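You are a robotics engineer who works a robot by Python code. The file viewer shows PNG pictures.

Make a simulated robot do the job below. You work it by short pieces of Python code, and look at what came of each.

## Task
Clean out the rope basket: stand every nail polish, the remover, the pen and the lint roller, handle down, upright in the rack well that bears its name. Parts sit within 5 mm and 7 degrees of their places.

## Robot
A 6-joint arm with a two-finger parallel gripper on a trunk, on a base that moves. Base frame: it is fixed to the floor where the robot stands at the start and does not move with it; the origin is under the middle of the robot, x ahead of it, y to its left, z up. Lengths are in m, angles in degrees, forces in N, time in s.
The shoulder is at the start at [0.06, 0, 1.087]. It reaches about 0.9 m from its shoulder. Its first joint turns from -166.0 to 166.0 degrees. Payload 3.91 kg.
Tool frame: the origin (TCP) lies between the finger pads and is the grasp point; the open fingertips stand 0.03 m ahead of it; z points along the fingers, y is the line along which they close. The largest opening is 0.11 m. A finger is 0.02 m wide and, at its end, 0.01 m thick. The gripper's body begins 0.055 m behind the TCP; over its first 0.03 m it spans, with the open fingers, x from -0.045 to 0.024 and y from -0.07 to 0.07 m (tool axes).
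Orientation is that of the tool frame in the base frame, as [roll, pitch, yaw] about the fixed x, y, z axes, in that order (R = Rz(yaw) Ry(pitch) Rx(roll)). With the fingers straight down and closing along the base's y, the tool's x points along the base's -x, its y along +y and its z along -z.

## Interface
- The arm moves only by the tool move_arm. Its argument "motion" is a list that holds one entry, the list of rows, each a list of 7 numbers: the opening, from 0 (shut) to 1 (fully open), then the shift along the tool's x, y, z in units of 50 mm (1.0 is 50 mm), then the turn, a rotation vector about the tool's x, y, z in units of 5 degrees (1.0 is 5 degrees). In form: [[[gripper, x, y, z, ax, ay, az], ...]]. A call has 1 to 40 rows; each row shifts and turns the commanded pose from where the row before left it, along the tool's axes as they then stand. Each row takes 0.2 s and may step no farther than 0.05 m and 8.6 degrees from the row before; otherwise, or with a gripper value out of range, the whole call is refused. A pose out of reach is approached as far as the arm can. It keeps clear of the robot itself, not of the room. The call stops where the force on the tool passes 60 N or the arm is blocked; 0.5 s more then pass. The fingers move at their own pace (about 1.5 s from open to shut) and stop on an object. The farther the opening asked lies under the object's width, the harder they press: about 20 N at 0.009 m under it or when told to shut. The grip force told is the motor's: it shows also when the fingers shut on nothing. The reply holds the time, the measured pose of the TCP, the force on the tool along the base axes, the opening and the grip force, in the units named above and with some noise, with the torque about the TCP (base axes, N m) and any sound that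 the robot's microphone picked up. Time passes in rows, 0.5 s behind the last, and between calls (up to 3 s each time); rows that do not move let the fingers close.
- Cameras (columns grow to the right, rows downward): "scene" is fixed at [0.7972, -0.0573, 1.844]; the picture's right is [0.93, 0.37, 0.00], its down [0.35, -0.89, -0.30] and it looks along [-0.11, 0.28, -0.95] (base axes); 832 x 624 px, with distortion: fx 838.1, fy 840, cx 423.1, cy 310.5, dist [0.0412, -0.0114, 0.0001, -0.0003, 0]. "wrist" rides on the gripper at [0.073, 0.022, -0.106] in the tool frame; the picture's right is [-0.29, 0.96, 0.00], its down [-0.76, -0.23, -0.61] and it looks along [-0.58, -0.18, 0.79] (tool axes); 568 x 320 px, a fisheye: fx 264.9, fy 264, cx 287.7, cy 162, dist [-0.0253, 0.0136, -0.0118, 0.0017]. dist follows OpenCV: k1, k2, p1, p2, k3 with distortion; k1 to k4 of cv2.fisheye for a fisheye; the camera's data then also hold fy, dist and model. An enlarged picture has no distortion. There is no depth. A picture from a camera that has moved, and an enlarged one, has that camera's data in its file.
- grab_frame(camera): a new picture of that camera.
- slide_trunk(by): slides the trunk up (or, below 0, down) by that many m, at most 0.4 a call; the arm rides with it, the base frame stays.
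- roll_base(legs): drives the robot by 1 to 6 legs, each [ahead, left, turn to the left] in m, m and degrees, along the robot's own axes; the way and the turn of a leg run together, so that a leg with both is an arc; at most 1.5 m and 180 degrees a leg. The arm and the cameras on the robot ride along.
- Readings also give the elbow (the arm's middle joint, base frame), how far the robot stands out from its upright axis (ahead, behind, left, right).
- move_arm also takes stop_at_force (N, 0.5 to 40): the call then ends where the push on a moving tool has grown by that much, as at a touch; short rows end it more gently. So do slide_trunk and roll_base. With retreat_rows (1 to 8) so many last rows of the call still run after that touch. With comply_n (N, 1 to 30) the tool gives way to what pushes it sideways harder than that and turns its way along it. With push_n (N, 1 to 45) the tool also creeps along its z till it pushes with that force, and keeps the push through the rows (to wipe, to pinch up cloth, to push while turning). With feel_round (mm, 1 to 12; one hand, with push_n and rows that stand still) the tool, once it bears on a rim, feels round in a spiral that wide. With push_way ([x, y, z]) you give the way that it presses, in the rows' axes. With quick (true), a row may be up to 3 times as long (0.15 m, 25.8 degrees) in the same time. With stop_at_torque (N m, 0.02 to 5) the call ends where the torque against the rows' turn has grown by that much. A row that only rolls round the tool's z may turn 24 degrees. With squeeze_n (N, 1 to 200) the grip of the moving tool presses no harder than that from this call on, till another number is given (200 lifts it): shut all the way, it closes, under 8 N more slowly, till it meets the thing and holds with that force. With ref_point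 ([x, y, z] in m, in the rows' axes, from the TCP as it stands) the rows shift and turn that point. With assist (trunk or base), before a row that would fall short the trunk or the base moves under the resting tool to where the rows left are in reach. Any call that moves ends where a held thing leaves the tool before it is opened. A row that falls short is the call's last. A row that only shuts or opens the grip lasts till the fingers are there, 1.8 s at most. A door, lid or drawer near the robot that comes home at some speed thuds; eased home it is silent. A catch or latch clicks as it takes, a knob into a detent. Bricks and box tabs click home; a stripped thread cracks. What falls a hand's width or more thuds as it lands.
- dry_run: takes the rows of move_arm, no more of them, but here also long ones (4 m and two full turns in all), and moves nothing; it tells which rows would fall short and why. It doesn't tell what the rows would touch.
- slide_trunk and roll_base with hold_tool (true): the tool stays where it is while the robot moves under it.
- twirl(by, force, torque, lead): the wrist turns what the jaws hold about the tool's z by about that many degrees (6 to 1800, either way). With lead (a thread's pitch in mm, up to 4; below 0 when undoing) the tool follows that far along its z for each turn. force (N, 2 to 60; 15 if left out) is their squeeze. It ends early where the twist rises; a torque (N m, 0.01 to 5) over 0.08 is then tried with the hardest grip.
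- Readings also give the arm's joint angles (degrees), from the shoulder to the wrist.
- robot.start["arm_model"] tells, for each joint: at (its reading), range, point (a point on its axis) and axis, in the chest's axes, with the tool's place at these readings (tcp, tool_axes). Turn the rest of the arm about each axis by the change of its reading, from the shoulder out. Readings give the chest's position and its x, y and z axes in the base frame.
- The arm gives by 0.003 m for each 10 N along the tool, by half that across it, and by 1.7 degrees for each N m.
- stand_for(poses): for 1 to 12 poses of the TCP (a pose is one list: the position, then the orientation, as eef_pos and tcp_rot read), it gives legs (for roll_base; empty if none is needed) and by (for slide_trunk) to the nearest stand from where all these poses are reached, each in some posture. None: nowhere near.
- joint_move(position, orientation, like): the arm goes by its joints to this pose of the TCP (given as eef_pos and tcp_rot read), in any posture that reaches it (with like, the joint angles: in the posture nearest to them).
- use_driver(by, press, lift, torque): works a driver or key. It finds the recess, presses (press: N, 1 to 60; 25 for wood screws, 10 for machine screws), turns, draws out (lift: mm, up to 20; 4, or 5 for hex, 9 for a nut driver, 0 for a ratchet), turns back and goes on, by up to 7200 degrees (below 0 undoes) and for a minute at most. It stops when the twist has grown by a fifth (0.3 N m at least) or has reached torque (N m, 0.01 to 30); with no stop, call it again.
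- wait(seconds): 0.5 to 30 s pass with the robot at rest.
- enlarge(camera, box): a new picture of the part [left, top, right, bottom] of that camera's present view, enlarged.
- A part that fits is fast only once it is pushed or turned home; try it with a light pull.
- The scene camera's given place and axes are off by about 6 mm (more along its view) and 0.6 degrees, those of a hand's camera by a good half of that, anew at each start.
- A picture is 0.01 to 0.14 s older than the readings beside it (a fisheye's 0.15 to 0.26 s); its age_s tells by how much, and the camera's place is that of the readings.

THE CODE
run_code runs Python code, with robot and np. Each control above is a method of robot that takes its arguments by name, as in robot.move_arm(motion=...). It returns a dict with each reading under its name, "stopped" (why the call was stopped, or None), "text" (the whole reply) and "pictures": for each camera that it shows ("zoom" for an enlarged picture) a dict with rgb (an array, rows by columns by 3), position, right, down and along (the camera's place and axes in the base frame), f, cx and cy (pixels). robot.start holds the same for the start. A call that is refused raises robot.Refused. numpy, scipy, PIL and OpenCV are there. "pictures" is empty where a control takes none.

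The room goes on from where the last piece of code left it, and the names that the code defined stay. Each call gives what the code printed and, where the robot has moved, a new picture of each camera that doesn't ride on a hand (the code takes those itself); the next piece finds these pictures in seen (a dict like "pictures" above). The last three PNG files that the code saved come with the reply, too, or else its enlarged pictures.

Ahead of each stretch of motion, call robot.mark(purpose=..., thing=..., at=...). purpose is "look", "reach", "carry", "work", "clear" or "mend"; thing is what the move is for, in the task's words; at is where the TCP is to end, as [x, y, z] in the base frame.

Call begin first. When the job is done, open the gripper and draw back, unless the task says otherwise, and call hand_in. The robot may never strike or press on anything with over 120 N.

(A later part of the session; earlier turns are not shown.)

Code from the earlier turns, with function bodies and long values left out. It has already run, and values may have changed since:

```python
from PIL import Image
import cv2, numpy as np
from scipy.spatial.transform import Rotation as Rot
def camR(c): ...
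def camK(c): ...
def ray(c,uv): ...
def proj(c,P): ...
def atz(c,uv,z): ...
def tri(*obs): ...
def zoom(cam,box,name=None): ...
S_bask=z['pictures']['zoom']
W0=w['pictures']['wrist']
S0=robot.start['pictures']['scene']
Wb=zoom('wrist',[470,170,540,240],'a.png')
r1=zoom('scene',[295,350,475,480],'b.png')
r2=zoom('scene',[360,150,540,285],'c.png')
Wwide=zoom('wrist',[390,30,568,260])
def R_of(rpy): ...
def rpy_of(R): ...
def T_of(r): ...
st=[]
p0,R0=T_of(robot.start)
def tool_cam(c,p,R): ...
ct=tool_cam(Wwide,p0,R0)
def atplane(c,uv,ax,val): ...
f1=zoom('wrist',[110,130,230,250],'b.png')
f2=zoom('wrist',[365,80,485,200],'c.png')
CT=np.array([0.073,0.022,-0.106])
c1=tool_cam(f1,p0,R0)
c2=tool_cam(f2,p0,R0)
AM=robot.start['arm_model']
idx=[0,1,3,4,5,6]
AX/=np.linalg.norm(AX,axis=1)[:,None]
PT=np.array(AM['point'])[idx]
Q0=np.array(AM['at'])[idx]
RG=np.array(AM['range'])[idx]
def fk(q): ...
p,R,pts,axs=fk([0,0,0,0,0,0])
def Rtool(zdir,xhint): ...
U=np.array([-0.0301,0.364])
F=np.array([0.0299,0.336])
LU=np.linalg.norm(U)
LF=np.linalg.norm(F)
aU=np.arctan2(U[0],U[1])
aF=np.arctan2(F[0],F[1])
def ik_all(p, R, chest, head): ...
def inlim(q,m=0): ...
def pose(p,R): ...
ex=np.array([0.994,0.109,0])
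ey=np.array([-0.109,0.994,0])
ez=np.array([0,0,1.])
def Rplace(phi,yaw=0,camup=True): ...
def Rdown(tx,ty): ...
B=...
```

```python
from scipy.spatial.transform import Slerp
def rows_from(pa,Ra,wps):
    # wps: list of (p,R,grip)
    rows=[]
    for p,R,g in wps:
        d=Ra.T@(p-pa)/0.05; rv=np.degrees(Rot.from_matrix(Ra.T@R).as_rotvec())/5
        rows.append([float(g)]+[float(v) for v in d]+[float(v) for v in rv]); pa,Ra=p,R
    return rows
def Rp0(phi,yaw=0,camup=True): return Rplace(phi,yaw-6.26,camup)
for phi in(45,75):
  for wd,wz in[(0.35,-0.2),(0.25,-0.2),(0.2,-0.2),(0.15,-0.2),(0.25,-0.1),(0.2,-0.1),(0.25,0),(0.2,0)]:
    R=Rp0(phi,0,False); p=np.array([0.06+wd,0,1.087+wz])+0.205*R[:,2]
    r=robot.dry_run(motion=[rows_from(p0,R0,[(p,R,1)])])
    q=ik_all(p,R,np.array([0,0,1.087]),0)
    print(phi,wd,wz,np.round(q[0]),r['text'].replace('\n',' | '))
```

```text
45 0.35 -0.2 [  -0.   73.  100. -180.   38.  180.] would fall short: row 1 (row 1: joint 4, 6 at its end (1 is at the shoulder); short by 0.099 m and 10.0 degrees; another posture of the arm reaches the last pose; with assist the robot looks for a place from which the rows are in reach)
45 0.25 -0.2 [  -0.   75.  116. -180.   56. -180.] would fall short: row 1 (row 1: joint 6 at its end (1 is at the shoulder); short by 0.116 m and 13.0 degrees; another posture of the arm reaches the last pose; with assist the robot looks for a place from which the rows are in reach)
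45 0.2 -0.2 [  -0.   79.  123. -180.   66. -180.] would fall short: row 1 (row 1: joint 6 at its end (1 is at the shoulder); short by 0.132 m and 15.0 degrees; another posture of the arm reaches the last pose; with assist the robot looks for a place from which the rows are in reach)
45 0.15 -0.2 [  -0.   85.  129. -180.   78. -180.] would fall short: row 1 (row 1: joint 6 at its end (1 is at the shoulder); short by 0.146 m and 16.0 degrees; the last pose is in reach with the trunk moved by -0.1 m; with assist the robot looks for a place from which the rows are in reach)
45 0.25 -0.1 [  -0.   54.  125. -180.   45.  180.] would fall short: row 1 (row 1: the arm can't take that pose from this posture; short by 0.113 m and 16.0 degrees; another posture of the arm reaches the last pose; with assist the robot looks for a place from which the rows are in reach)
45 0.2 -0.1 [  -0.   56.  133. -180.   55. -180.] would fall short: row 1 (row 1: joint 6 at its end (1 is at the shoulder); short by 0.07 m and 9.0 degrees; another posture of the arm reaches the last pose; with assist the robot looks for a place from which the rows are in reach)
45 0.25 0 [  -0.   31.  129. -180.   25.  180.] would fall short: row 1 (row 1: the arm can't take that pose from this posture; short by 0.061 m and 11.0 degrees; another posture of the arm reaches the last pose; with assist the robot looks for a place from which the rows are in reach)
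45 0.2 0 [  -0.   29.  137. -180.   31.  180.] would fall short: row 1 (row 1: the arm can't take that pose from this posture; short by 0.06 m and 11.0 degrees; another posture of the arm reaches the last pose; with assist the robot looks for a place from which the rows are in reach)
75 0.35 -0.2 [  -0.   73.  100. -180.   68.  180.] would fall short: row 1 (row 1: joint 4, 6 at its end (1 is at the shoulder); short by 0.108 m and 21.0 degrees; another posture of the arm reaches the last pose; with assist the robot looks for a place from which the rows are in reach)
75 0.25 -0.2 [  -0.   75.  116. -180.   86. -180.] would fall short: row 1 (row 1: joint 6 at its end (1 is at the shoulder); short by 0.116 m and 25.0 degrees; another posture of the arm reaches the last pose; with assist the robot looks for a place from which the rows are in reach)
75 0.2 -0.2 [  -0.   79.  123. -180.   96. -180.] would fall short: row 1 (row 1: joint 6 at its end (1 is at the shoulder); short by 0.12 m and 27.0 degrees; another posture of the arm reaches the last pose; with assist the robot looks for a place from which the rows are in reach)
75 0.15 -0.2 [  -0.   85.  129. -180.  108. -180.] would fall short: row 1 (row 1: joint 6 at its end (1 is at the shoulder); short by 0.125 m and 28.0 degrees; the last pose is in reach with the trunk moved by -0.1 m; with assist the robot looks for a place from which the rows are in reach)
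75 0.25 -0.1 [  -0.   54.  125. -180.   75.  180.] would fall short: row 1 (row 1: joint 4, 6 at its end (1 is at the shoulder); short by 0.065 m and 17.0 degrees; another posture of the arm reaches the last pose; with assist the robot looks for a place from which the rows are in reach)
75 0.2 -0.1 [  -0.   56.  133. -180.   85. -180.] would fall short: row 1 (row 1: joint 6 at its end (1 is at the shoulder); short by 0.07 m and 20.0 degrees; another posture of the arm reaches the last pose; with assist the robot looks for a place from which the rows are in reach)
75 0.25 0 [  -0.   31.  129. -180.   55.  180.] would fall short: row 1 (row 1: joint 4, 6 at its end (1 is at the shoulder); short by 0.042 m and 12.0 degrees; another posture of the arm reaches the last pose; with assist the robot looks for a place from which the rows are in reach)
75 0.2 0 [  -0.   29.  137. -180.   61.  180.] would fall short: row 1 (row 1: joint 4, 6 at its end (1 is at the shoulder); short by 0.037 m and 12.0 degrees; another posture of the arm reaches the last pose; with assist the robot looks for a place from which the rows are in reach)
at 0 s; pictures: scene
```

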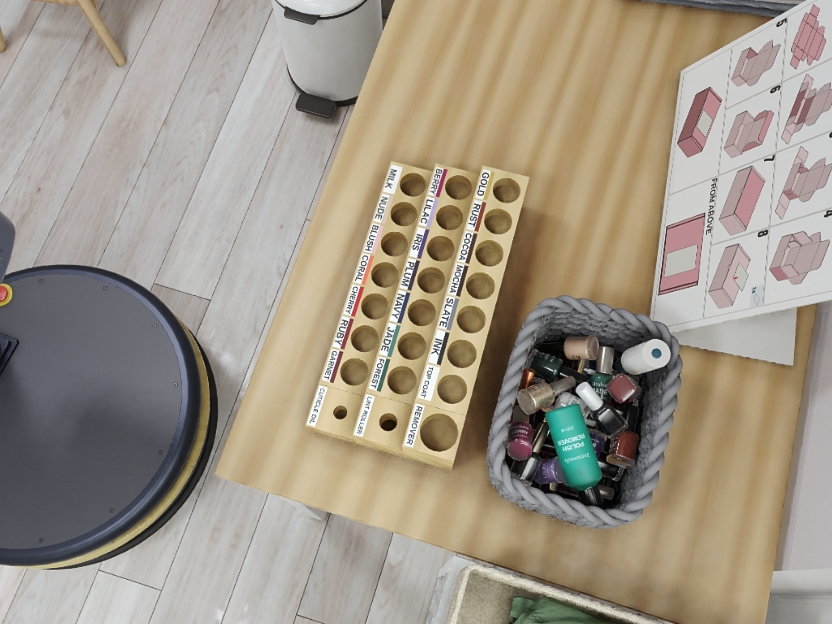

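```python
NAMES=[['MILK','NUDE','BLUSH','CORAL','CHERRY','RUBY','GARNET','PEN'],['BERRY','LILAC','IRIS','PLUM','NAVY','JADE','FOREST','ROLLER'],['GOLD','RUST','COCOA','MOCHA','SLATE','INK','TOPCOAT','REMOVER']]
def rect(c,o,a,b,wa,wb,res=0.0002):
    ua=np.arange(-wa,wa+1e-9,res);ub=np.arange(-wb,wb+1e-9,res)
    A,Bm=np.meshgrid(ua,ub)
    P=o+A[...,None]*a+Bm[...,None]*b
    q=(P-c['position'])@camR(c)
    if c.get('model'): uv=proj(c,P.reshape(-1,3)).reshape(A.shape+(2,))
    else: uv=np.stack([c['f']*q[...,0]/q[...,2]+c['cx'],c['f']*q[...,1]/q[...,2]+c['cy']],-1)
    return cv2.remap(c['rgb'],uv[...,0].astype('f4'),uv[...,1].astype('f4'),cv2.INTER_CUBIC)
# scene tiles of the rack
S_t=[zoom('scene',b) for b in ([375,150,540,275],[355,215,520,340],[330,280,495,405],[300,350,470,478])]
g0=atz(r1,(274,115),0.798); m0=atz(r2,(244,161.5),0.798); gd=atz(r2,(677,188),0.848); tc=atz(r1,(726,194),0.848)
print(g0,m0,gd,tc,np.linalg.norm(g0-m0)/6,np.linalg.norm(tc-gd)/6,np.linalg.norm((g0-tc)[:2])/2)
eyr=(m0-g0)/np.linalg.norm(m0-g0); exr=np.cross(eyr,ez); print(exr,eyr)
def well0(t,j):
    return g0+exr*0.064*t+ez*0.025*t+eyr*(0.045*(6-j) if j<7 else -0.0545)
def best_tile(tiles,P):
    sc=[]
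    for c in tiles:
        uv=proj(c,P);h,w_=c['rgb'].shape[:2];sc.append(min(uv[0],w_-uv[0],uv[1],h-uv[1]))
    return tiles[int(np.argmax(sc))],max(sc)
rowsim=[]
for t in range(3):
    r_=[]
    for j in range(8):
        P=well0(t,j)-exr*0.008
        c,_=best_tile(S_t,P); r_.append(rect(c,P,-eyr,-exr,0.025,0.034,0.0003))
    rowsim.append(np.hstack(r_))
Image.fromarray(np.vstack(rowsim[::-1])).save('a.png')
W_t0=[zoom('wrist',b) for b in ([445,85,505,145],[445,130,505,190],[490,70,545,130],[490,115,550,175],[520,65,567,125],[520,105,567,165])]
print([ (round(c['f']),round(c['cx']),round(c['cy'])) for c in W_t0])
Image.fromarray(np.vstack([np.hstack([c['rgb'] for c in W_t0[0::2]]),np.hstack([c['rgb'] for c in W_t0[1::2]])])).resize((1278,852)).save('b.png')
```

```text
[0.6232 0.1434 0.798 ] [0.595  0.4154 0.798 ] [0.7215 0.4301 0.848 ] [0.7499 0.1578 0.848 ] 0.04557194827449998 0.045629313874200265 0.06372678548567365
[ 0.9947  0.1032 -0.    ] [-0.1032  0.9947  0.    ]
[(1213, -829, 577), (1334, -910, 298), (823, -810, 595), (858, -839, 376), (292, -59, 626), (785, -973, 434)]
at 0 s; pictures: a.png, b.png
```

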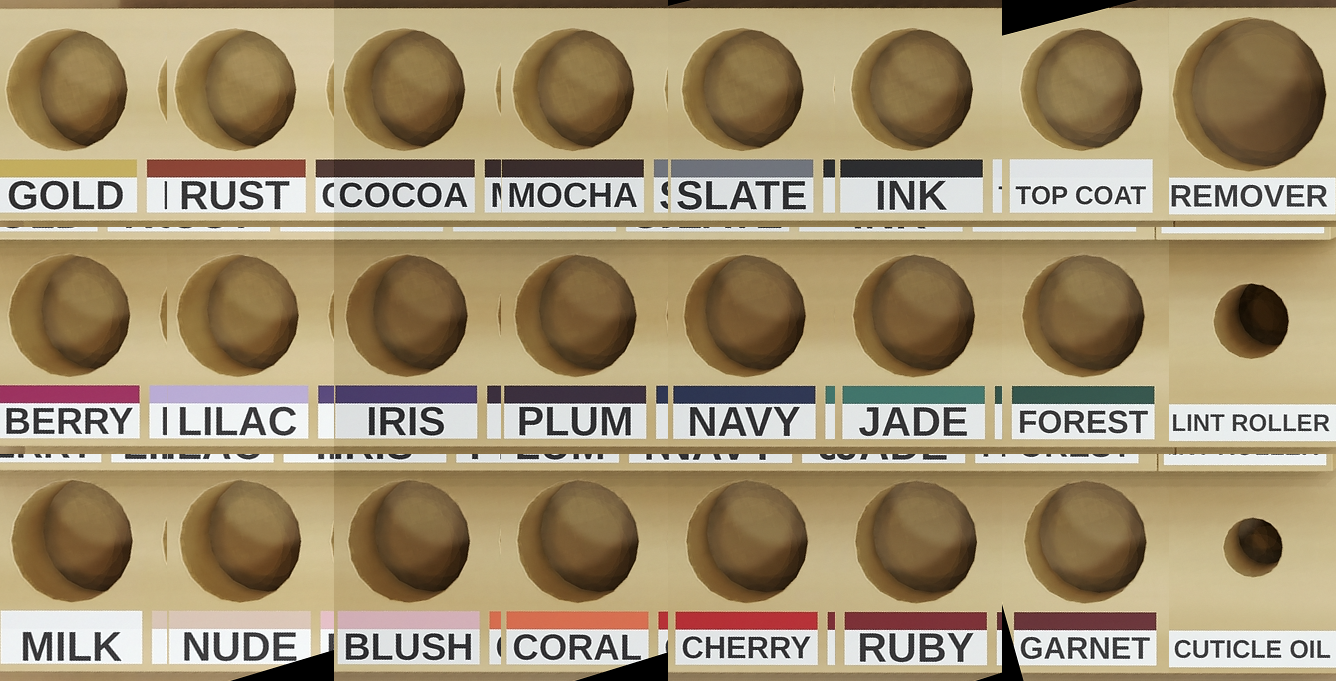

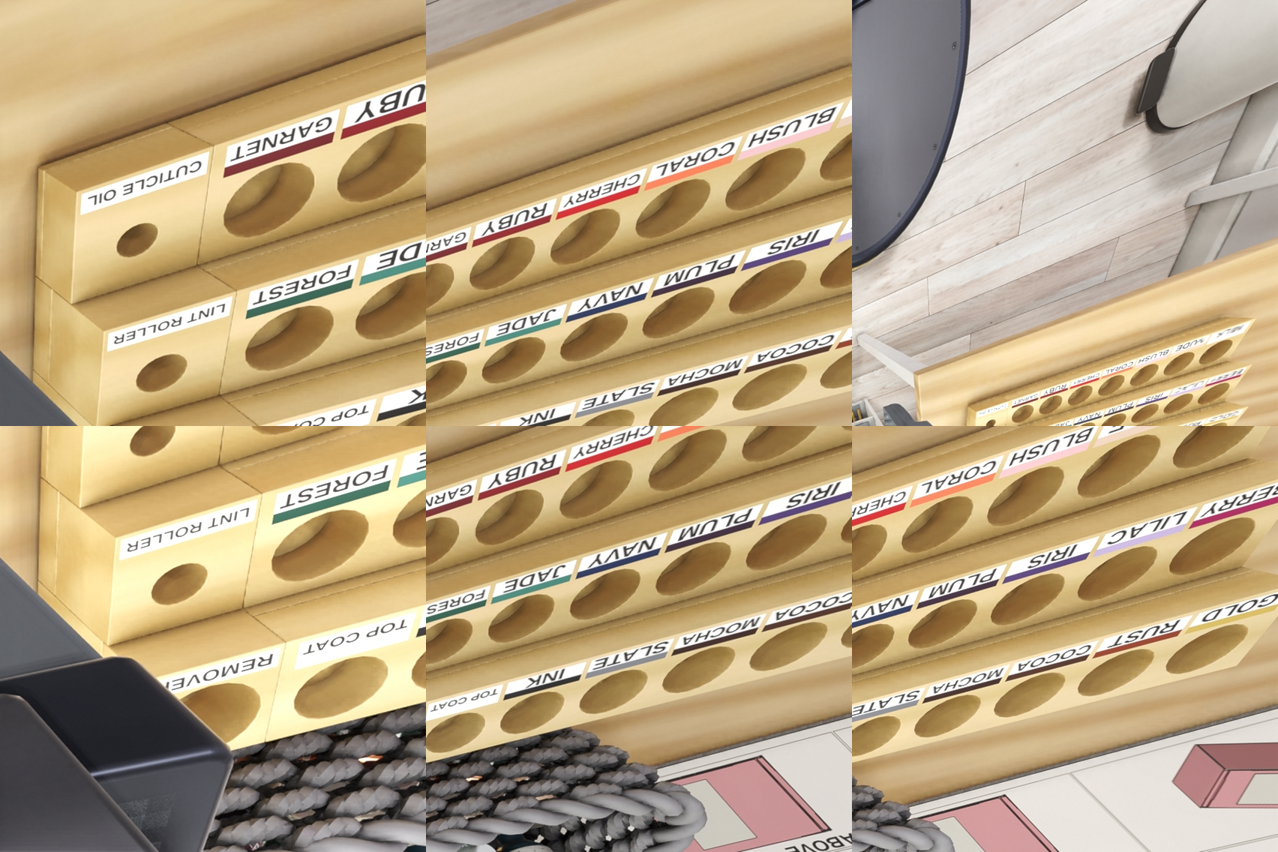

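```python
LOG=[]
def brief(r):
    LOG.append({k:v for k,v in r.items() if k!='pictures'})
    print('t',r.get('clock'),'stop:',r['stopped'],'| p',r['eef_pos'],'rot',r['tcp_rot'],'F',r['contact_force'],'w',r['width'],'gf',r['gripper_force'],'q',r['joint angles'],'chest',r['chest position'])
    extra=[l for l in r['text'].split('\n') if not any(l.startswith(k) for k in('clock','eef_pos','tcp_rot','contact_force','torque','width','gripper_force','joint angles','elbow','trunk travel','robot x','stands out','chest'))]
    if extra: print('   ',' | '.join(extra))
robot.mark(purpose='reach',thing='remover',at=[0.635,-0.025,1.092])
r=robot.roll_base(legs=[[0.225,0.185,0]]); brief(r); print(r['text']); LAST=r
w1=robot.grab_frame(camera='wrist')['pictures']['wrist']; Image.fromarray(w1['rgb']).resize((1136,640)).save('a.png')
p1,R1=T_of(r); print(R1.T@(w1['position']-p1),R1.T@camR(w1))
```

```text
t 2.2 stop: None | p [0.6298, -0.0278, 1.09] rot [-180.0, -0.1, 179.7] F [0.0, -0.1, 0.6] w 0.11 gf 0.1 q [31.2, 20.7, 0.0, 89.0, 0.0, 70.3, -31.1] chest [0.2229, 0.1867, 1.086]
clock: 2.2
eef_pos: [0.6298, -0.0278, 1.09]
tcp_rot: [-180.0, -0.1, 179.7]
contact_force: [0.0, -0.1, 0.6]
torque: [-0.01, 0.02, 0.0]
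width: 0.11
gripper_force: 0.1
joint angles: [31.2, 20.7, 0.0, 89.0, 0.0, 70.3, -31.1]
elbow: [0.3693, 0.13, 1.4388]
trunk travel left (down, up): [-0.527, 0.063]
robot x, y, heading: [0.2254, 0.1866, -0.5]
stands out: [0.462, 0.296, 0.296, 0.296]
chest position: [0.2229, 0.1867, 1.086]
chest axes: [[1.0, -0.007, -0.0005], [0.007, 1.0, 0.0], [0.0005, 0.0, 1.0]]
[ 0.0723  0.0221 -0.1056] [[-0.2928 -0.7581 -0.5827]
 [ 0.9561 -0.2327 -0.1777]
 [-0.001  -0.6092  0.793 ]]
at 2 s; pictures: scene, a.png
```

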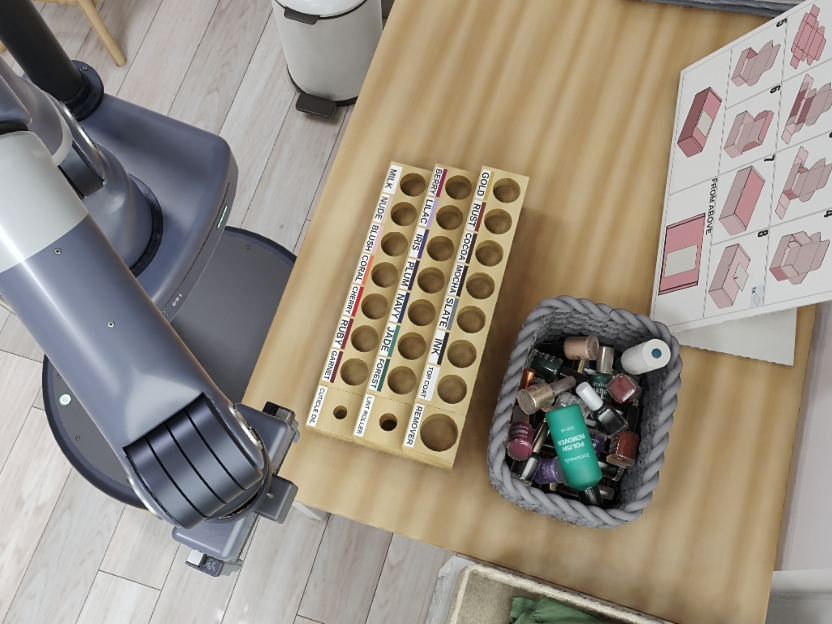

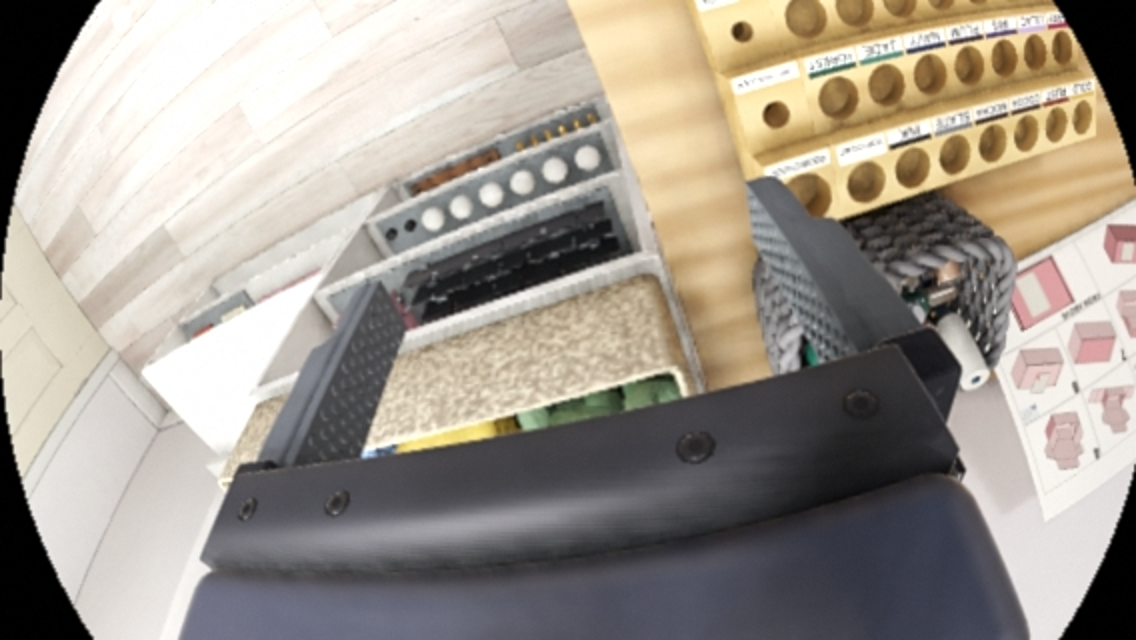

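```python
def look(cam,P,rad,base=None,name=None):
    if base is None: base=robot.grab_frame(camera=cam)['pictures'][cam]
    P=np.array(P,float); d=P-base['position']; dist=np.linalg.norm(d); uv=proj(base,P)
    h=rad/dist*base['f']; H,W=base['rgb'].shape[:2]
    if cam=='scene': bx=[uv[0]-h*4/3,uv[1]-h,uv[0]+h*4/3,uv[1]+h]
    else: bx=[uv[0]-h,uv[1]-h,uv[0]+h,uv[1]+h]
    bx=[max(0,round(bx[0])),max(0,round(bx[1])),min(W,round(bx[2])),min(H,round(bx[3]))]
    return zoom(cam,bx,name)
W_t1=[]
for P in [well0(0,7),well0(1,6),well0(2,5),well0(1,4),well0(2,3),well0(1,2),well0(2,1),well0(0,5)]:
    try: W_t1.append(look('wrist',P,0.06,w1))
    except Exception as e: print(e)
print([(round(c['f'])) for c in W_t1]); print(w1['position'],camR(w1))
Image.fromarray(np.vstack([np.hstack([c['rgb'] for c in W_t1[0:4]]),np.hstack([c['rgb'] for c in W_t1[4:8]])])).resize((1400,700)).save('b.png')
G1=zoom('scene',[100,380,340,600],'a.png')
```

```text
[1442, 1208, 1134, 907, 844, 342, 316, 1183]
[ 0.5578 -0.0053  1.1957] [[ 0.2978  0.7579  0.5804]
 [ 0.9546 -0.2367 -0.1807]
 [ 0.0005  0.6079 -0.794 ]]
at 2 s; pictures: b.png, a.png
```

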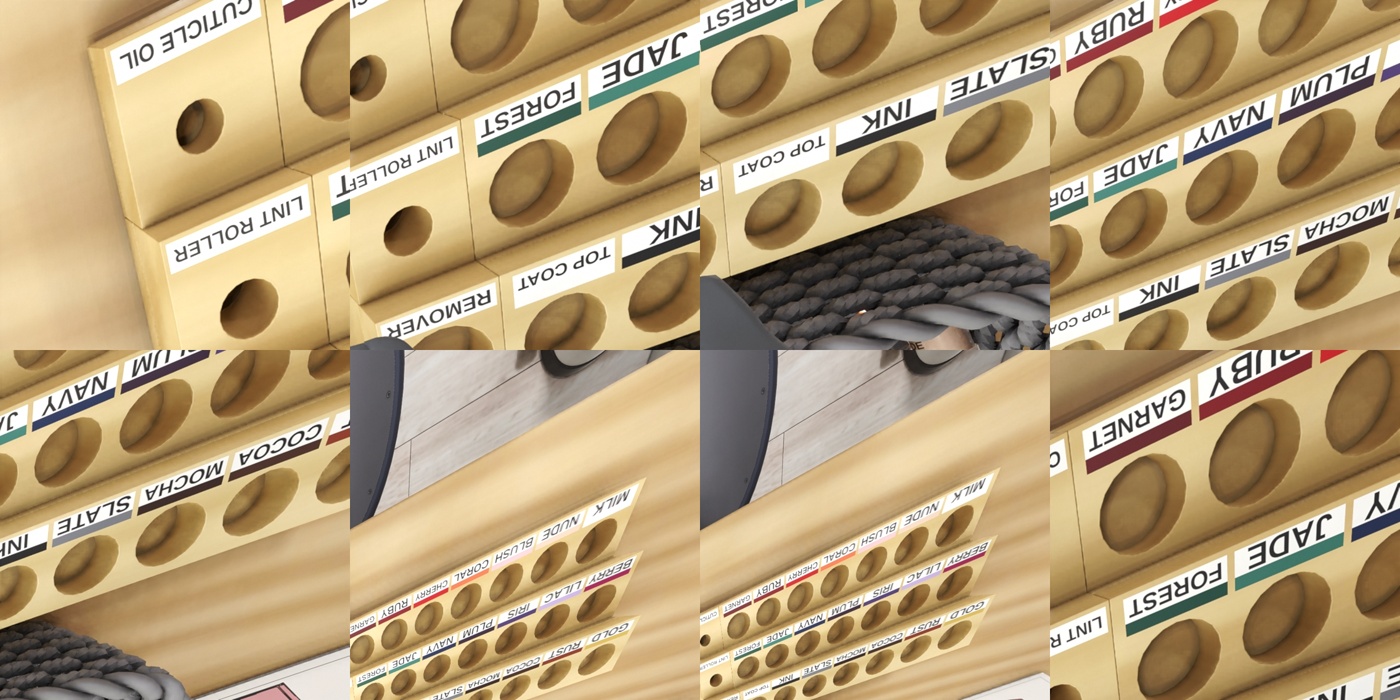

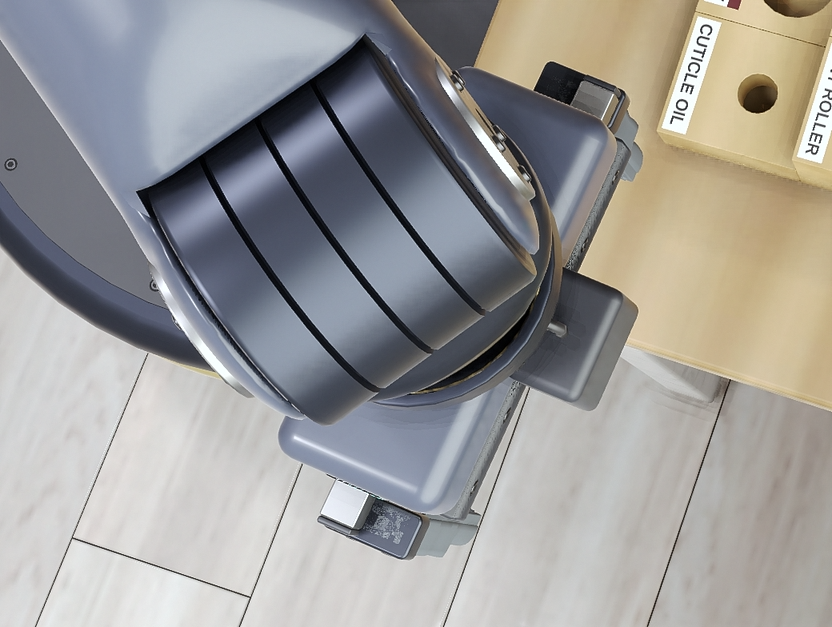

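```python
from scipy.optimize import least_squares
KEYS=[(t,j) for t in range(3) for j in range(8)]
def lab0(t,j): return well0(t,j)-exr*(0.029 if j<7 else 0.031)
TEMPL={};LABW={};SOBS={}
def gray(im): return cv2.cvtColor(im,cv2.COLOR_RGB2GRAY).astype('f4')
def fit_rim(c,P,r0):
    res=0.0001;im=cv2.GaussianBlur(rect(c,P,exr,eyr,r0+0.009,r0+0.009,res).astype('f4'),(0,0),1.5); n=im.shape[0]//2
    cen=np.array([n,n],float);r=r0/res
    for it,wd in enumerate((55,25,10,8)):
        th=np.linspace(0,2*np.pi,120,endpoint=False);rr=np.arange(r-wd,r+wd)
        X=cen[0]+np.cos(th)[:,None]*rr;Y=cen[1]+np.sin(th)[:,None]*rr
        pr=cv2.remap(im.sum(2),X.astype('f4'),Y.astype('f4'),cv2.INTER_LINEAR)
        gr=np.gradient(pr,axis=1); gr[pr>600]=0; k=gr.argmax(1)
        pts=np.c_[X[np.arange(120),k],Y[np.arange(120),k]]
        s=least_squares(lambda v:np.r_[np.linalg.norm(pts-v[:2],axis=1)-v[2],(v[2]-r0/res)*0.5],np.r_[cen,r],loss='cauchy',f_scale=2)
        cen,r=s.x[:2],s.x[2]
    return P+exr*(cen[0]-n)*res+eyr*(cen[1]-n)*res,r*res
WELL_S={}
for (t,j) in KEYS:
    c,_=best_tile(S_t,well0(t,j)-exr*0.01)
    P0=well0(t,j)+eyr*(0.0006*(6-j) if j<7 else 0)
    r0=0.0182 if j<7 else [0.0087,0.0112,0.0229][t]
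    P,rr=fit_rim(c,P0,r0); WELL_S[t,j]=P
    L=P-exr*(0.0295 if j<7 else 0.031)
    TEMPL[t,j]=gray(rect(c,L,-eyr,-exr,0.0225,0.0085,0.0002)); SOBS[t,j]=(ray(c,proj(c,L)),ray(c,proj(c,P)))
    print(NAMES[t][j],P,round(rr*2000,1),end=' ; ')
def match_labels(tiles,Lw,ax=None,ay=None,srch=0.016,thr=0.8):
    ax=exr if ax is None else ax; ay=eyr if ay is None else ay
    out={}
    for k in KEYS:
        best=None
        for c in tiles:
            q=(Lw[k]-c['position'])@camR(c)
            if q[2]<0.02: continue
            cs=proj(c,[Lw[k]+ay*0.024,Lw[k]-ay*0.024]);H,W=c['rgb'].shape[:2]
            if cs.min()<0 or cs[:,0].max()>W or cs[:,1].max()>H: continue
            im=gray(rect(c,Lw[k],-ay,-ax,0.0225+srch,0.0085+srch,0.0002))
            m=cv2.matchTemplate(im,TEMPL[k],cv2.TM_CCOEFF_NORMED);iy,ix=np.unravel_index(m.argmax(),m.shape)
            if not(0<iy<m.shape[0]-1 and 0<ix<m.shape[1]-1): continue
            sp=lambda a,b,c_:0.5*(a-c_)/(a-2*b+c_)
            dx=ix+sp(*m[iy,ix-1:ix+2])-(m.shape[1]-1)/2;dy=iy+sp(*m[iy-1:iy+2,ix])-(m.shape[0]-1)/2
            P=Lw[k]-ay*dx*0.0002-ax*dy*0.0002
            if m.max()>thr and(best is None or m.max()>best[0]): best=(m.max(),P)
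        if best: out[k]=best
    return out
L0={k:WELL_S[k]-exr*(0.0295 if k[1]<7 else 0.031) for k in KEYS}
VIEWS=[]
for tiles in (W_t0,W_t1):
    m=match_labels(tiles,L0,thr=0.7); c=tiles[0]
    print('\n',len(m),[(NAMES[k[0]][k[1]],round(float(v[0]),2),np.round((v[1]-L0[k])[:2]*1000,1).tolist()) for k,v in m.items()])
    VIEWS.append(dict(pos=c['position'],R=camR(c),obs={k:camR(c).T@(v[1]-c['position'])/np.linalg.norm(v[1]-c['position']) for k,v in m.items()}))
```

```text
MILK [0.595  0.4154 0.798 ] 36.2 ; NUDE [0.5997 0.3703 0.798 ] 36.2 ; BLUSH [0.6043 0.325  0.798 ] 36.3 ; CORAL [0.609  0.2797 0.798 ] 36.3 ; CHERRY [0.6136 0.2343 0.798 ] 36.3 ; RUBY [0.6183 0.1889 0.798 ] 36.4 ; GARNET [0.6229 0.1435 0.798 ] 36.4 ; PEN [0.627  0.0889 0.798 ] 17.6 ; BERRY [0.6582 0.4228 0.823 ] 36.2 ; LILAC [0.6628 0.3776 0.823 ] 36.3 ; IRIS [0.6675 0.3323 0.823 ] 36.3 ; PLUM [0.6722 0.287  0.823 ] 36.3 ; NAVY [0.6769 0.2416 0.823 ] 36.3 ; JADE [0.6816 0.1961 0.823 ] 36.4 ; FOREST [0.6863 0.1506 0.823 ] 36.4 ; ROLLER [0.6904 0.096  0.823 ] 22.4 ; GOLD [0.7214 0.4301 0.848 ] 36.2 ; RUST [0.7261 0.3849 0.848 ] 36.2 ; COCOA [0.7308 0.3396 0.848 ] 36.3 ; MOCHA [0.7356 0.2942 0.848 ] 36.3 ; SLATE [0.7403 0.2488 0.848 ] 36.3 ; INK [0.745  0.2033 0.848 ] 36.4 ; TOPCOAT [0.7497 0.1578 0.848 ] 36.4 ; REMOVER [0.7539 0.1032 0.848 ] 45.7 ; 
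 19 [('BLUSH', 0.92, [-5.0, 8.4]), ('CORAL', 0.81, [-5.0, 8.8]), ('CHERRY', 0.92, [-5.0, 9.2]), ('RUBY', 0.93, [-4.9, 9.6]), ('GARNET', 0.89, [-4.8, 9.9]), ('PEN', 0.93, [-4.8, 10.4]), ('LILAC', 0.93, [-4.8, 8.0]), ('IRIS', 0.95, [-4.7, 8.5]), ('PLUM', 0.93, [-4.6, 9.0]), ('NAVY', 0.93, [-4.5, 9.3]), ('JADE', 0.93, [-4.4, 9.7]), ('FOREST', 0.95, [-4.5, 9.9]), ('ROLLER', 0.92, [-4.4, 10.3]), ('RUST', 0.93, [-4.3, 8.3]), ('COCOA', 0.93, [-4.2, 8.8]), ('MOCHA', 0.93, [-4.0, 9.3]), ('SLATE', 0.92, [-3.8, 9.6]), ('INK', 0.94, [-3.7, 9.8]), ('TOPCOAT', 0.92, [-3.5, 10.3])]

 23 [('MILK', 0.89, [-1.9, 14.2]), ('NUDE', 0.74, [-2.0, 14.3]), ('BLUSH', 0.9, [-2.1, 14.5]), ('CORAL', 0.79, [-2.3, 14.6]), ('CHERRY', 0.88, [-2.5, 14.8]), ('RUBY', 0.9, [-2.6, 15.0]), ('GARNET', 0.81, [-2.8, 15.1]), ('BERRY', 0.88, [-1.9, 14.1]), ('LILAC', 0.9, [-2.1, 14.2]), ('IRIS', 0.9, [-2.2, 14.3]), ('PLUM', 0.97, [-2.2, 14.6]), ('NAVY', 0.97, [-2.3, 14.7]), ('JADE', 0.98, [-2.3, 14.9]), ('FOREST', 0.97, [-2.5, 14.9]), ('ROLLER', 0.95, [-2.6, 15.1]), ('GOLD', 0.89, [-1.8, 14.2]), ('RUST', 0.89, [-1.9, 14.2]), ('COCOA', 0.97, [-1.9, 14.4]), ('MOCHA', 0.97, [-2.0, 14.5]), ('SLATE', 0.96, [-2.1, 14.5]), ('INK', 0.98, [-2.2, 14.5]), ('TOPCOAT', 0.96, [-2.3, 14.6]), ('REMOVER', 0.86, [-2.4, 14.6])]
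at 2 s; pictures: none, as the robot has not moved
```

```python
SP0=np.array(S0['position'],float);SR0=camR(S0)
u_,_,v_=np.linalg.svd(SR0);SR0=u_@v_
def ortho(M):
    u,_,v=np.linalg.svd(M);return u@v
MR=ortho(np.array([[-0.2915,-0.7590,-0.5820],[0.9566,-0.2313,-0.1773],[0,-0.6085,0.7936]])); MP=np.array([0.073,0.022,-0.106])
def cdir(c,uv): return camR(c).T@ray(c,uv)
FOBS=[(cdir(f1,(416,81)),[0.01,-0.055,0.03]),(cdir(f1,(472,168)),[-0.01,-0.055,0.03]),(cdir(f2,(34,139)),[0.01,0.055,0.03]),(cdir(f2,(43,245)),[-0.01,0.055,0.03])]
SGOBS=[]  # (scene cam dir, world point, sigma)
def rack_pts(v):
    x,y,z,yaw,pit,dx,dz,last=v
    a=np.array([np.cos(yaw),np.sin(yaw),0]);b=np.array([-np.sin(yaw),np.cos(yaw),0])
    Wl={k:np.array([x,y,z])+a*dx*k[0]+ez*dz*k[0]+b*(pit*(6-k[1]) if k[1]<7 else -last) for k in KEYS}
    return Wl,{k:Wl[k]-a*(0.0295 if k[1]<7 else 0.031) for k in KEYS},a,b
rv=lambda x:Rot.from_rotvec(x).as_matrix()
def ba(sv=0.0006,sr=0.1,verbose=True):
    nv=len(VIEWS)
    def res(x):
        out=[x[0:3]/0.005,x[3:6]/np.radians(0.5),x[6:9]/0.003,x[9:12]/np.radians(0.35)]
        sp=SP0+SR0@x[0:3];sR=SR0@rv(x[3:6]);dR=rv(x[9:12])
        Wl,Lb,a,b=rack_pts(x[12:20])
        for k in KEYS:
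            d=sR@(SR0.T@SOBS[k][0]);out.append(np.cross(d,Lb[k]-sp)/0.0003)
        for i,V in enumerate(VIEWS):
            e=x[20+6*i:26+6*i];out+= [e[:3]/sv,e[3:]/np.radians(sr)]
            Rv=rv(e[3:])@ortho(V['R']);cp=V['pos']+e[:3]+Rv@x[6:9];cR=Rv@dR
            ks=list(V['obs']);D=np.array([V['obs'][k] for k in ks])@cR.T;Pq=np.array([Lb[k] for k in ks])-cp
            out.append(np.cross(D,Pq).ravel()/0.0003)
        cp=MP+MR@x[6:9];cR=MR@dR
        for d,P in FOBS: out.append(np.cross(cR@d,np.array(P)-cp)/0.0005)
        for d,P,s in SGOBS: out.append(np.cross(sR@d,np.array(P)-sp)/s)
        return np.concatenate(out)
    x0=np.r_[np.zeros(12),0.62,0.148,0.798,0.103,0.0455,0.0638,0.025,0.0546,np.zeros(6*nv)]
    s=least_squares(res,x0,x_scale=0.001,loss='soft_l1',f_scale=2);x=s.x
    cov=np.linalg.inv(s.jac.T@s.jac);sd=np.sqrt(np.diag(cov))
    global CAL,WELL,LAB,RX,RY
    CAL=x.copy();WELL,LAB,RX,RY=rack_pts(x[12:20])
    if verbose:
        print('cost',s.cost,len(s.fun),'\nscene',x[:3]*1000,np.degrees(x[3:6]),'\nwrist',x[6:9]*1000,np.degrees(x[9:12]),'sd',sd[6:9]*1000,'\nrack',x[12:20],'sd',sd[12:16]*1000)
        for i in range(max(0,nv-6),nv): print(' view',i,x[20+6*i:23+6*i]*1000,np.degrees(x[23+6*i:26+6*i]))
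        cp=MP+MR@x[6:9];cR=MR@rv(x[9:12])
        print('fing',[round(float(np.linalg.norm(np.cross(cR@d,np.array(P)-cp))*1000),2) for d,P in FOBS])
ba()
def fix(c):
    if c.get('fixed'): return c
    d=dict(c);d['fixed']=True;d['raw']=(np.array(c['position']),camR(c))
    if np.linalg.norm(np.array(c['position'])-SP0)<0.002:
        p=SP0+SR0@CAL[0:3];R=SR0@rv(CAL[3:6])
    else:
        Rv=ortho(camR(c));p=c['position']+Rv@CAL[6:9];R=Rv@rv(CAL[9:12])
    d['position']=p;d['right'],d['down'],d['along']=R.T
    return d
for nm,a,b in [('roller top',(596,158),(319,363)),('rim mark',(484,53),(406,273)),('white',(411,246),(188,259))]:
    print(nm,tri((fix(S_bask),a),(fix(Wb),b)))
```

```text
cost 45.0668700979199 234 
scene [ 1.694  -2.4859  5.5082] [ 0.8329  0.3053 -0.1035] 
wrist [ 3.1709 -3.3249  4.918 ] [ 0.1812  0.3953 -0.0798] sd [0.4934 0.604  0.7155] 
rack [0.6205 0.1661 0.7866 0.1029 0.0464 0.0645 0.0263 0.0553] sd [1.6052 1.1734 1.7807 2.9928]
 view 0 [-0.0561  0.1079 -0.036 ] [0.026  0.0114 0.0265]
 view 1 [ 0.0536 -0.1684  0.0919] [-0.018  -0.0076 -0.0179]
fing [0.27, 0.3, 0.17, 0.05]
roller top (array([0.9584, 0.2941, 0.896 ]), [0.3, 0.3])
rim mark (array([0.8963, 0.3308, 0.8793]), [0.1, 0.1])
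white (array([0.8964, 0.2378, 0.8459]), [0.2, 0.2])
at 2 s; pictures: none, as the robot has not moved
```

```python
sb=fix(S_bask); wb=fix(Wb)
print('100ml',tri((sb,(373,349)),(wb,(101,283))))
print('table corner',tri((fix(S0),(216.5,474)),(fix(f2),(162,18))))
print('rack foot',tri((fix(r1),(62,385)),(fix(f2),(351,138))))
for uv in [(358,297),(427,497),(436,535),(325,345),(415,322),(372,480),(457,455)]: print(uv,atz(sb,uv,0.825))
# basket top view rectified at rim height and floor height
bc=np.array([0.903,0.205,0.872])
def grid_img(c,o,a,b,wa,wb_,res=0.0004,step=0.02):
    im=rect(c,o,a,b,wa,wb_,res).copy()
    for u in np.arange(-np.floor(wa/step)*step,wa,step):
        x=int(round((u+wa)/res));cv2.line(im,(x,0),(x,im.shape[0]),(255,255,0) if abs(u)>1e-6 else (255,0,0),1);cv2.putText(im,'%d'%round(u*1000),(x+2,12),0,0.4,(255,0,0),1)
    for u in np.arange(-np.floor(wb_/step)*step,wb_,step):
        y=int(round((u+wb_)/res));cv2.line(im,(0,y),(im.shape[1],y),(255,255,0) if abs(u)>1e-6 else (255,0,0),1);cv2.putText(im,'%d'%round(-u*1000),(2,y-2),0,0.4,(255,0,0),1)
    return im
a=grid_img(sb,bc,RX,-RY,0.11,0.15); b=grid_img(sb,np.array([0.903,0.205,0.755]),RX,-RY,0.11,0.15)
Image.fromarray(np.hstack([a,b])).save('a.png')
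```

```text
100ml (array([0.8948, 0.1811, 0.8537]), [0.6, 0.6])
table corner (array([ 0.5028, -0.0147,  0.7435]), [0.4, 0.4])
rack foot (array([0.5917, 0.0786, 0.7557]), [0.1, 0.1])
(358, 297) [0.8824 0.21   0.825 ]
(427, 497) [0.9435 0.1308 0.825 ]
(436, 535) [0.9529 0.1156 0.825 ]
(325, 345) [0.8751 0.1817 0.825 ]
(415, 322) [0.9121 0.2085 0.825 ]
(372, 480) [0.9168 0.1288 0.825 ]
(457, 455) [0.9507 0.1549 0.825 ]
at 2 s; pictures: a.png
```

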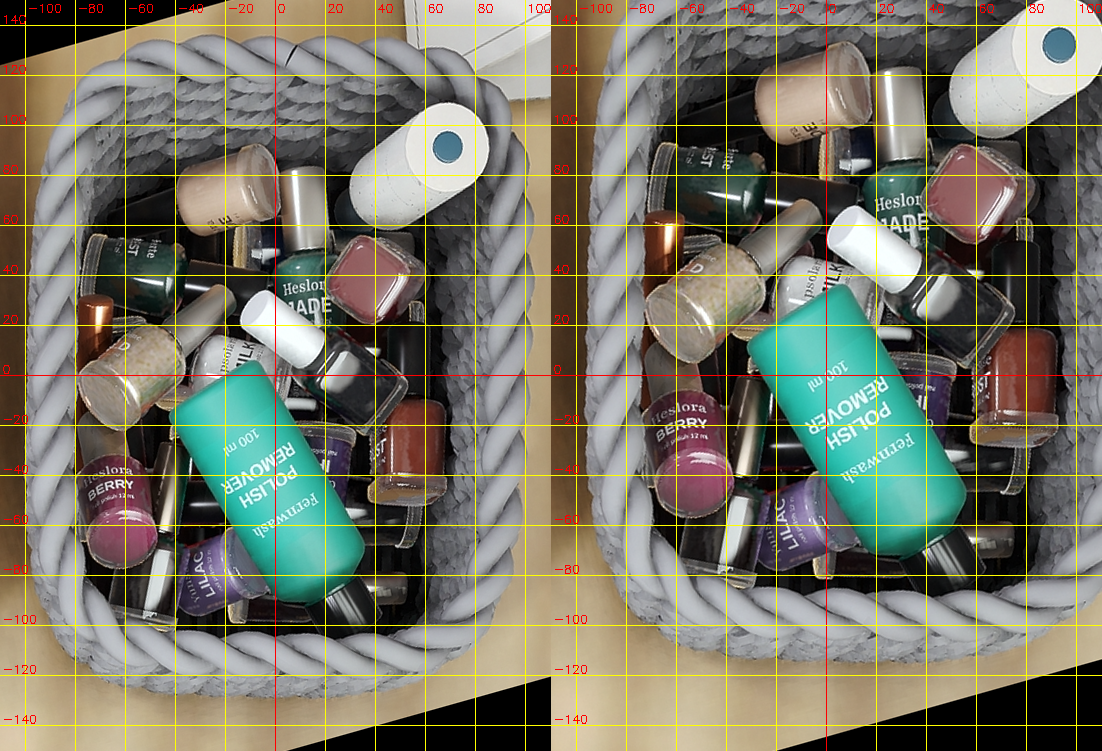

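```python
src=r'''
import numpy as np, cv2
from PIL import Image
from scipy.spatial.transform import Rotation as Rot
unit=lambda v:np.array(v,float)/np.linalg.norm(v)
def perp(a):
    n=np.cross(a,[0,0,1.]) if abs(a[2])<0.95 else np.cross(a,[1.,0,0])
    n=unit(n);m=np.cross(a,n)
    return n,(m if m[2]<=0 else -m)   # side, downward
def bottle(B,T,rb,hb,rc,rc2=None,hc=None,name='?',sq=False):
    B=np.array(B,float);T=np.array(T,float);L=np.linalg.norm(T-B)
    return dict(B=B,a=(T-B)/L,L=L,rb=rb,hb=hb,rc=rc,rc2=rc if rc2 is None else rc2,hc=hb+0.002 if hc is None else hc,name=name,sq=sq)
def rad_at(b,h):
    if h<=b['hb']: return b['rb']
    t=np.clip((h-b['hc'])/(b['L']-b['hc']),0,1);return b['rc']+(b['rc2']-b['rc'])*t
def bcloud(b,sp=0.004):
    n,m=perp(b['a']);out=[]
    hs=np.r_[np.linspace(0,b['hb'],int(b['hb']/sp)+2),np.linspace(b['hc'],b['L'],int((b['L']-b['hc'])/sp)+2)]
    rings=[(h,rad_at(b,h)) for h in hs]+[(0,b['rb']*.6),(0,b['rb']*.2),(b['hb'],b['rb']*.7),(b['L'],b['rc2']*.4)]
    for h,r in rings:
        th=np.linspace(0,2*np.pi,max(4,int(2*np.pi*r/sp)),endpoint=False)
        out.append(b['B']+h*b['a']+r*(np.cos(th)[:,None]*n+np.sin(th)[:,None]*m))
    return np.vstack(out)
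def bsdf(b,P):
    d=P-b['B'];h=d@b['a'];r=np.sqrt(np.maximum((d*d).sum(1)-h*h,0))
    def cyl(h0,h1,R):
        x=r-R;y=np.abs(h-(h0+h1)/2)-(h1-h0)/2
        return np.hypot(np.maximum(x,0),np.maximum(y,0))+np.minimum(np.maximum(x,y),0)
    return np.minimum(cyl(0,b['hb'],b['rb']),cyl(b['hb'],b['L'],(b['rc']+b['rc2'])/2))
def btrans(b,p,R,inv=False):
    c=dict(b)
    if inv: c['B']=R.T@(b['B']-p);c['a']=R.T@b['a']
    else: c['B']=R@b['B']+p;c['a']=R@b['a']
    return c
def gboxes(w,ext=0):
    h=w/2
    fing=[[-.010,.010,h,h+.010,0,.03],[-.010,.010,-h-.010,-h,0,.03],[-.0105,.0105,h,h+.015,-.05,0],[-.0105,.0105,-h-.015,-h,-.05,0]]
    body=[[-.021,.021,-h-.016,h+.016,-.07,-.049],[-.025,.025,-.057,.057,-.107,-.055]]+BODYX
    Bx=np.array(fing+body,'f4')
    if ext: Bx[:,4]-=ext
    return (Bx[:,0::2]+Bx[:,1::2])/2,(Bx[:,1::2]-Bx[:,0::2])/2
BODYX=[[-.046,-.02,-.018,.018,-.107,-.070],[-.045,.045,-.025,.025,-.26,-.107],[-.025,.025,-.045,.045,-.26,-.107],[-.036,.036,-.036,.036,-.26,-.107],[.055,.10,-.002,.047,-.137,-.092],[.03,.08,0,.04,-.145,-.11]]
def boxdist(Q,c,h):
    if len(Q)==0: return np.full(len(c),0.05)
    d=np.abs(Q[None]-c[:,None])-h[:,None]
    o=np.sqrt((np.maximum(d,0)**2).sum(2))+np.minimum(d.max(2),0)
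    return np.minimum(o.min(1),0.05)
def gclear(p,R,w,cloud,ext=0):
    Q=(cloud-p.astype('f4'))@R.astype('f4')
    k=(Q[:,2]<0.045)&(Q[:,2]>-0.28-ext)&(np.abs(Q[:,1])<0.085)&(Q[:,0]>-0.062)&(Q[:,0]<0.115)
    Q=Q[k];c,h=gboxes(w,ext)
    kf=(np.abs(Q[:,0])<0.025)&(np.abs(Q[:,1])<w/2+0.03)&(Q[:,2]>-0.065)
    df=boxdist(Q[kf],c[:4],h[:4]).min()
    db=boxdist(Q[Q[:,2]<-0.035],c[4:],h[4:]).min()
    return min(float(df),0.015),min(float(db),0.015)
CORN=np.array([[i,j,k] for i in(-1,1) for j in(-1,1) for k in(-1,1)])
def glow(p,R,w):
    c,h=gboxes(w);z=p[2]+c@R[2]-h@np.abs(R[2])
    return z[:4].min(),z[4:].min()
def rrect(hx,hy,r,sp=0.004):
    pts=[]
    for sx,sy,a0 in((1,1,0),(-1,1,90),(-1,-1,180),(1,-1,270)):
        th=np.radians(np.linspace(a0,a0+90,int(r*1.57/sp)+2));pts.append(np.c_[sx*(hx-r)+r*np.cos(th),sy*(hy-r)+r*np.sin(th)])
    for s in(-1,1):
        t=np.arange(-hy+r,hy-r,sp);pts.append(np.c_[np.full(len(t),s*hx),t]);t=np.arange(-hx+r,hx-r,sp);pts.append(np.c_[t,np.full(len(t),s*hy)])
    return np.vstack(pts)
def basket_cloud(K):
    a=np.array([np.cos(K['yaw']),np.sin(K['yaw']),0]);b=np.array([-a[1],a[0],0]);out=[]
    def add(hx,hy,r,z,sp):
        q=rrect(hx,hy,r,sp);out.append(np.array([K['x'],K['y'],z])+q[:,:1]*a+q[:,1:]*b)
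    for z in np.arange(K['zf'],K['zt']-0.004,0.007):
        t=(z-K['zf'])/(K['zt']-K['zf']);add(K['hx0']+(K['hx']-K['hx0'])*t,K['hy0']+(K['hy']-K['hy0'])*t,K['r'],z,0.007)
    for o,dz in((0,-.006),(.003,-.001),(.009,0),(.015,-.002),(.019,-.008),(.018,-.02),(.016,-.04),(.014,-.06),(.012,-.08)):
        add(K['hx']+o,K['hy']+o,K['r']+o,K['zt']+dz,0.005 if dz>-.01 else 0.01)
    return np.vstack(out).astype('f4')
def draw_bottle(im,c,b,proj,col=(255,255,0),label=True):
    n,m=perp(b['a']);th=np.linspace(0,2*np.pi,33)
    v=unit(np.cross(b['a'],b['B']+b['a']*b['L']/2-c['position']))
    S=16
    for (h0,r0),(h1,r1) in(((0,b['rb']),(b['hb'],b['rb'])),((b['hc'],b['rc']),(b['L'],b['rc2']))):
        for h,r in((h0,r0),(h1,r1)):
            P=b['B']+h*b['a']+r*(np.cos(th)[:,None]*n+np.sin(th)[:,None]*m)
            cv2.polylines(im,[np.int32(proj(c,P)*S)],True,col,1,cv2.LINE_AA,4)
        for s in(-1,1):
            cv2.polylines(im,[np.int32(proj(c,[b['B']+h0*b['a']+s*r0*v,b['B']+h1*b['a']+s*r1*v])*S)],False,col,1,cv2.LINE_AA,4)
    if label: cv2.putText(im,b['name'],tuple(int(x) for x in proj(c,b['B']+b['a']*b['hb']/2)),0,0.45,col,1,cv2.LINE_AA)
def draw_grip(im,c,p,R,w,proj,col=(0,255,255),nb=99):
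    cc,h=gboxes(w)
    for ci,hi in list(zip(cc,h))[:nb]:
        P=(ci+CORN*hi)@R.T+p
        if ((P-c['position'])@c['along']).min()<0.01: continue
        uv=proj(c,P)
        for i in range(8):
            for j in range(i):
                if np.abs(CORN[i]-CORN[j]).sum()==2: cv2.line(im,tuple(np.int32(uv[i])),tuple(np.int32(uv[j])),col,1,cv2.LINE_AA)
'''
open('geo.py','w').write(src); exec(src)
ZT=0.746
BK=dict(x=0.903+0.0015*0.995-0.008*0.103,y=0.205+0.008,yaw=0.103,hx=0.0805,hy=0.111,hx0=0.072,hy0=0.102,r=0.028,zf=0.753,zt=0.881)
def rack_cloud():
    out=[]
    for t in range(3):
        o=WELL[t,6]
        for u in np.arange(-0.0395,0.025,0.008).tolist()+[0.025]:
            vs=np.arange(-0.086,0.303,0.008);out.append(o+u*RX+vs[:,None]*RY)
        for dz in(0.008,0.016,0.024):
            for u in(-0.0395,0.025): out.append(o+u*RX+vs[:,None]*RY-dz*ez)
    return np.vstack(out).astype('f4')
im=sb['rgb'].copy()
for P in proj(sb,basket_cloud(BK)[::2]): cv2.circle(im,tuple(np.int32(P)),1,(255,0,0),-1)
Image.fromarray(im).save('a.png')
g1=fix(G1);im=g1['rgb'].copy();draw_grip(im,g1,p1,R1,0.11,proj);Image.fromarray(im).save('b.png')
# well depths
rr=fix(r2); rq=fix(r1)
for nm,c,k,uv in[('gold',rr,(2,0),(677,161)),('milk',rr,(0,0),(245,136)),('remover',rq,(2,7),(665,326)),('roller',rq,(1,7),(431,334)),('pen',rq,(0,7),(211,288))]:
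    r0=0.0183 if k[1]<7 else [0.0088,0.0113,0.023][k[0]]
    d=ray(c,uv);s=np.arange(0.9,1.3,0.0002);P=c['position']+s[:,None]*d
    rad=np.linalg.norm((P-WELL[k])[:,:2],axis=1);ins=np.where(rad<r0)[0];print(nm,WELL[k][2]-P[ins[-1],2])
```

```text
gold 0.018998198781725373
milk 0.019044297825208112
remover 0.026250218909293244
roller 0.039623618519844306
pen 0.022598084362826176
at 2 s; pictures: a.png, b.png
```

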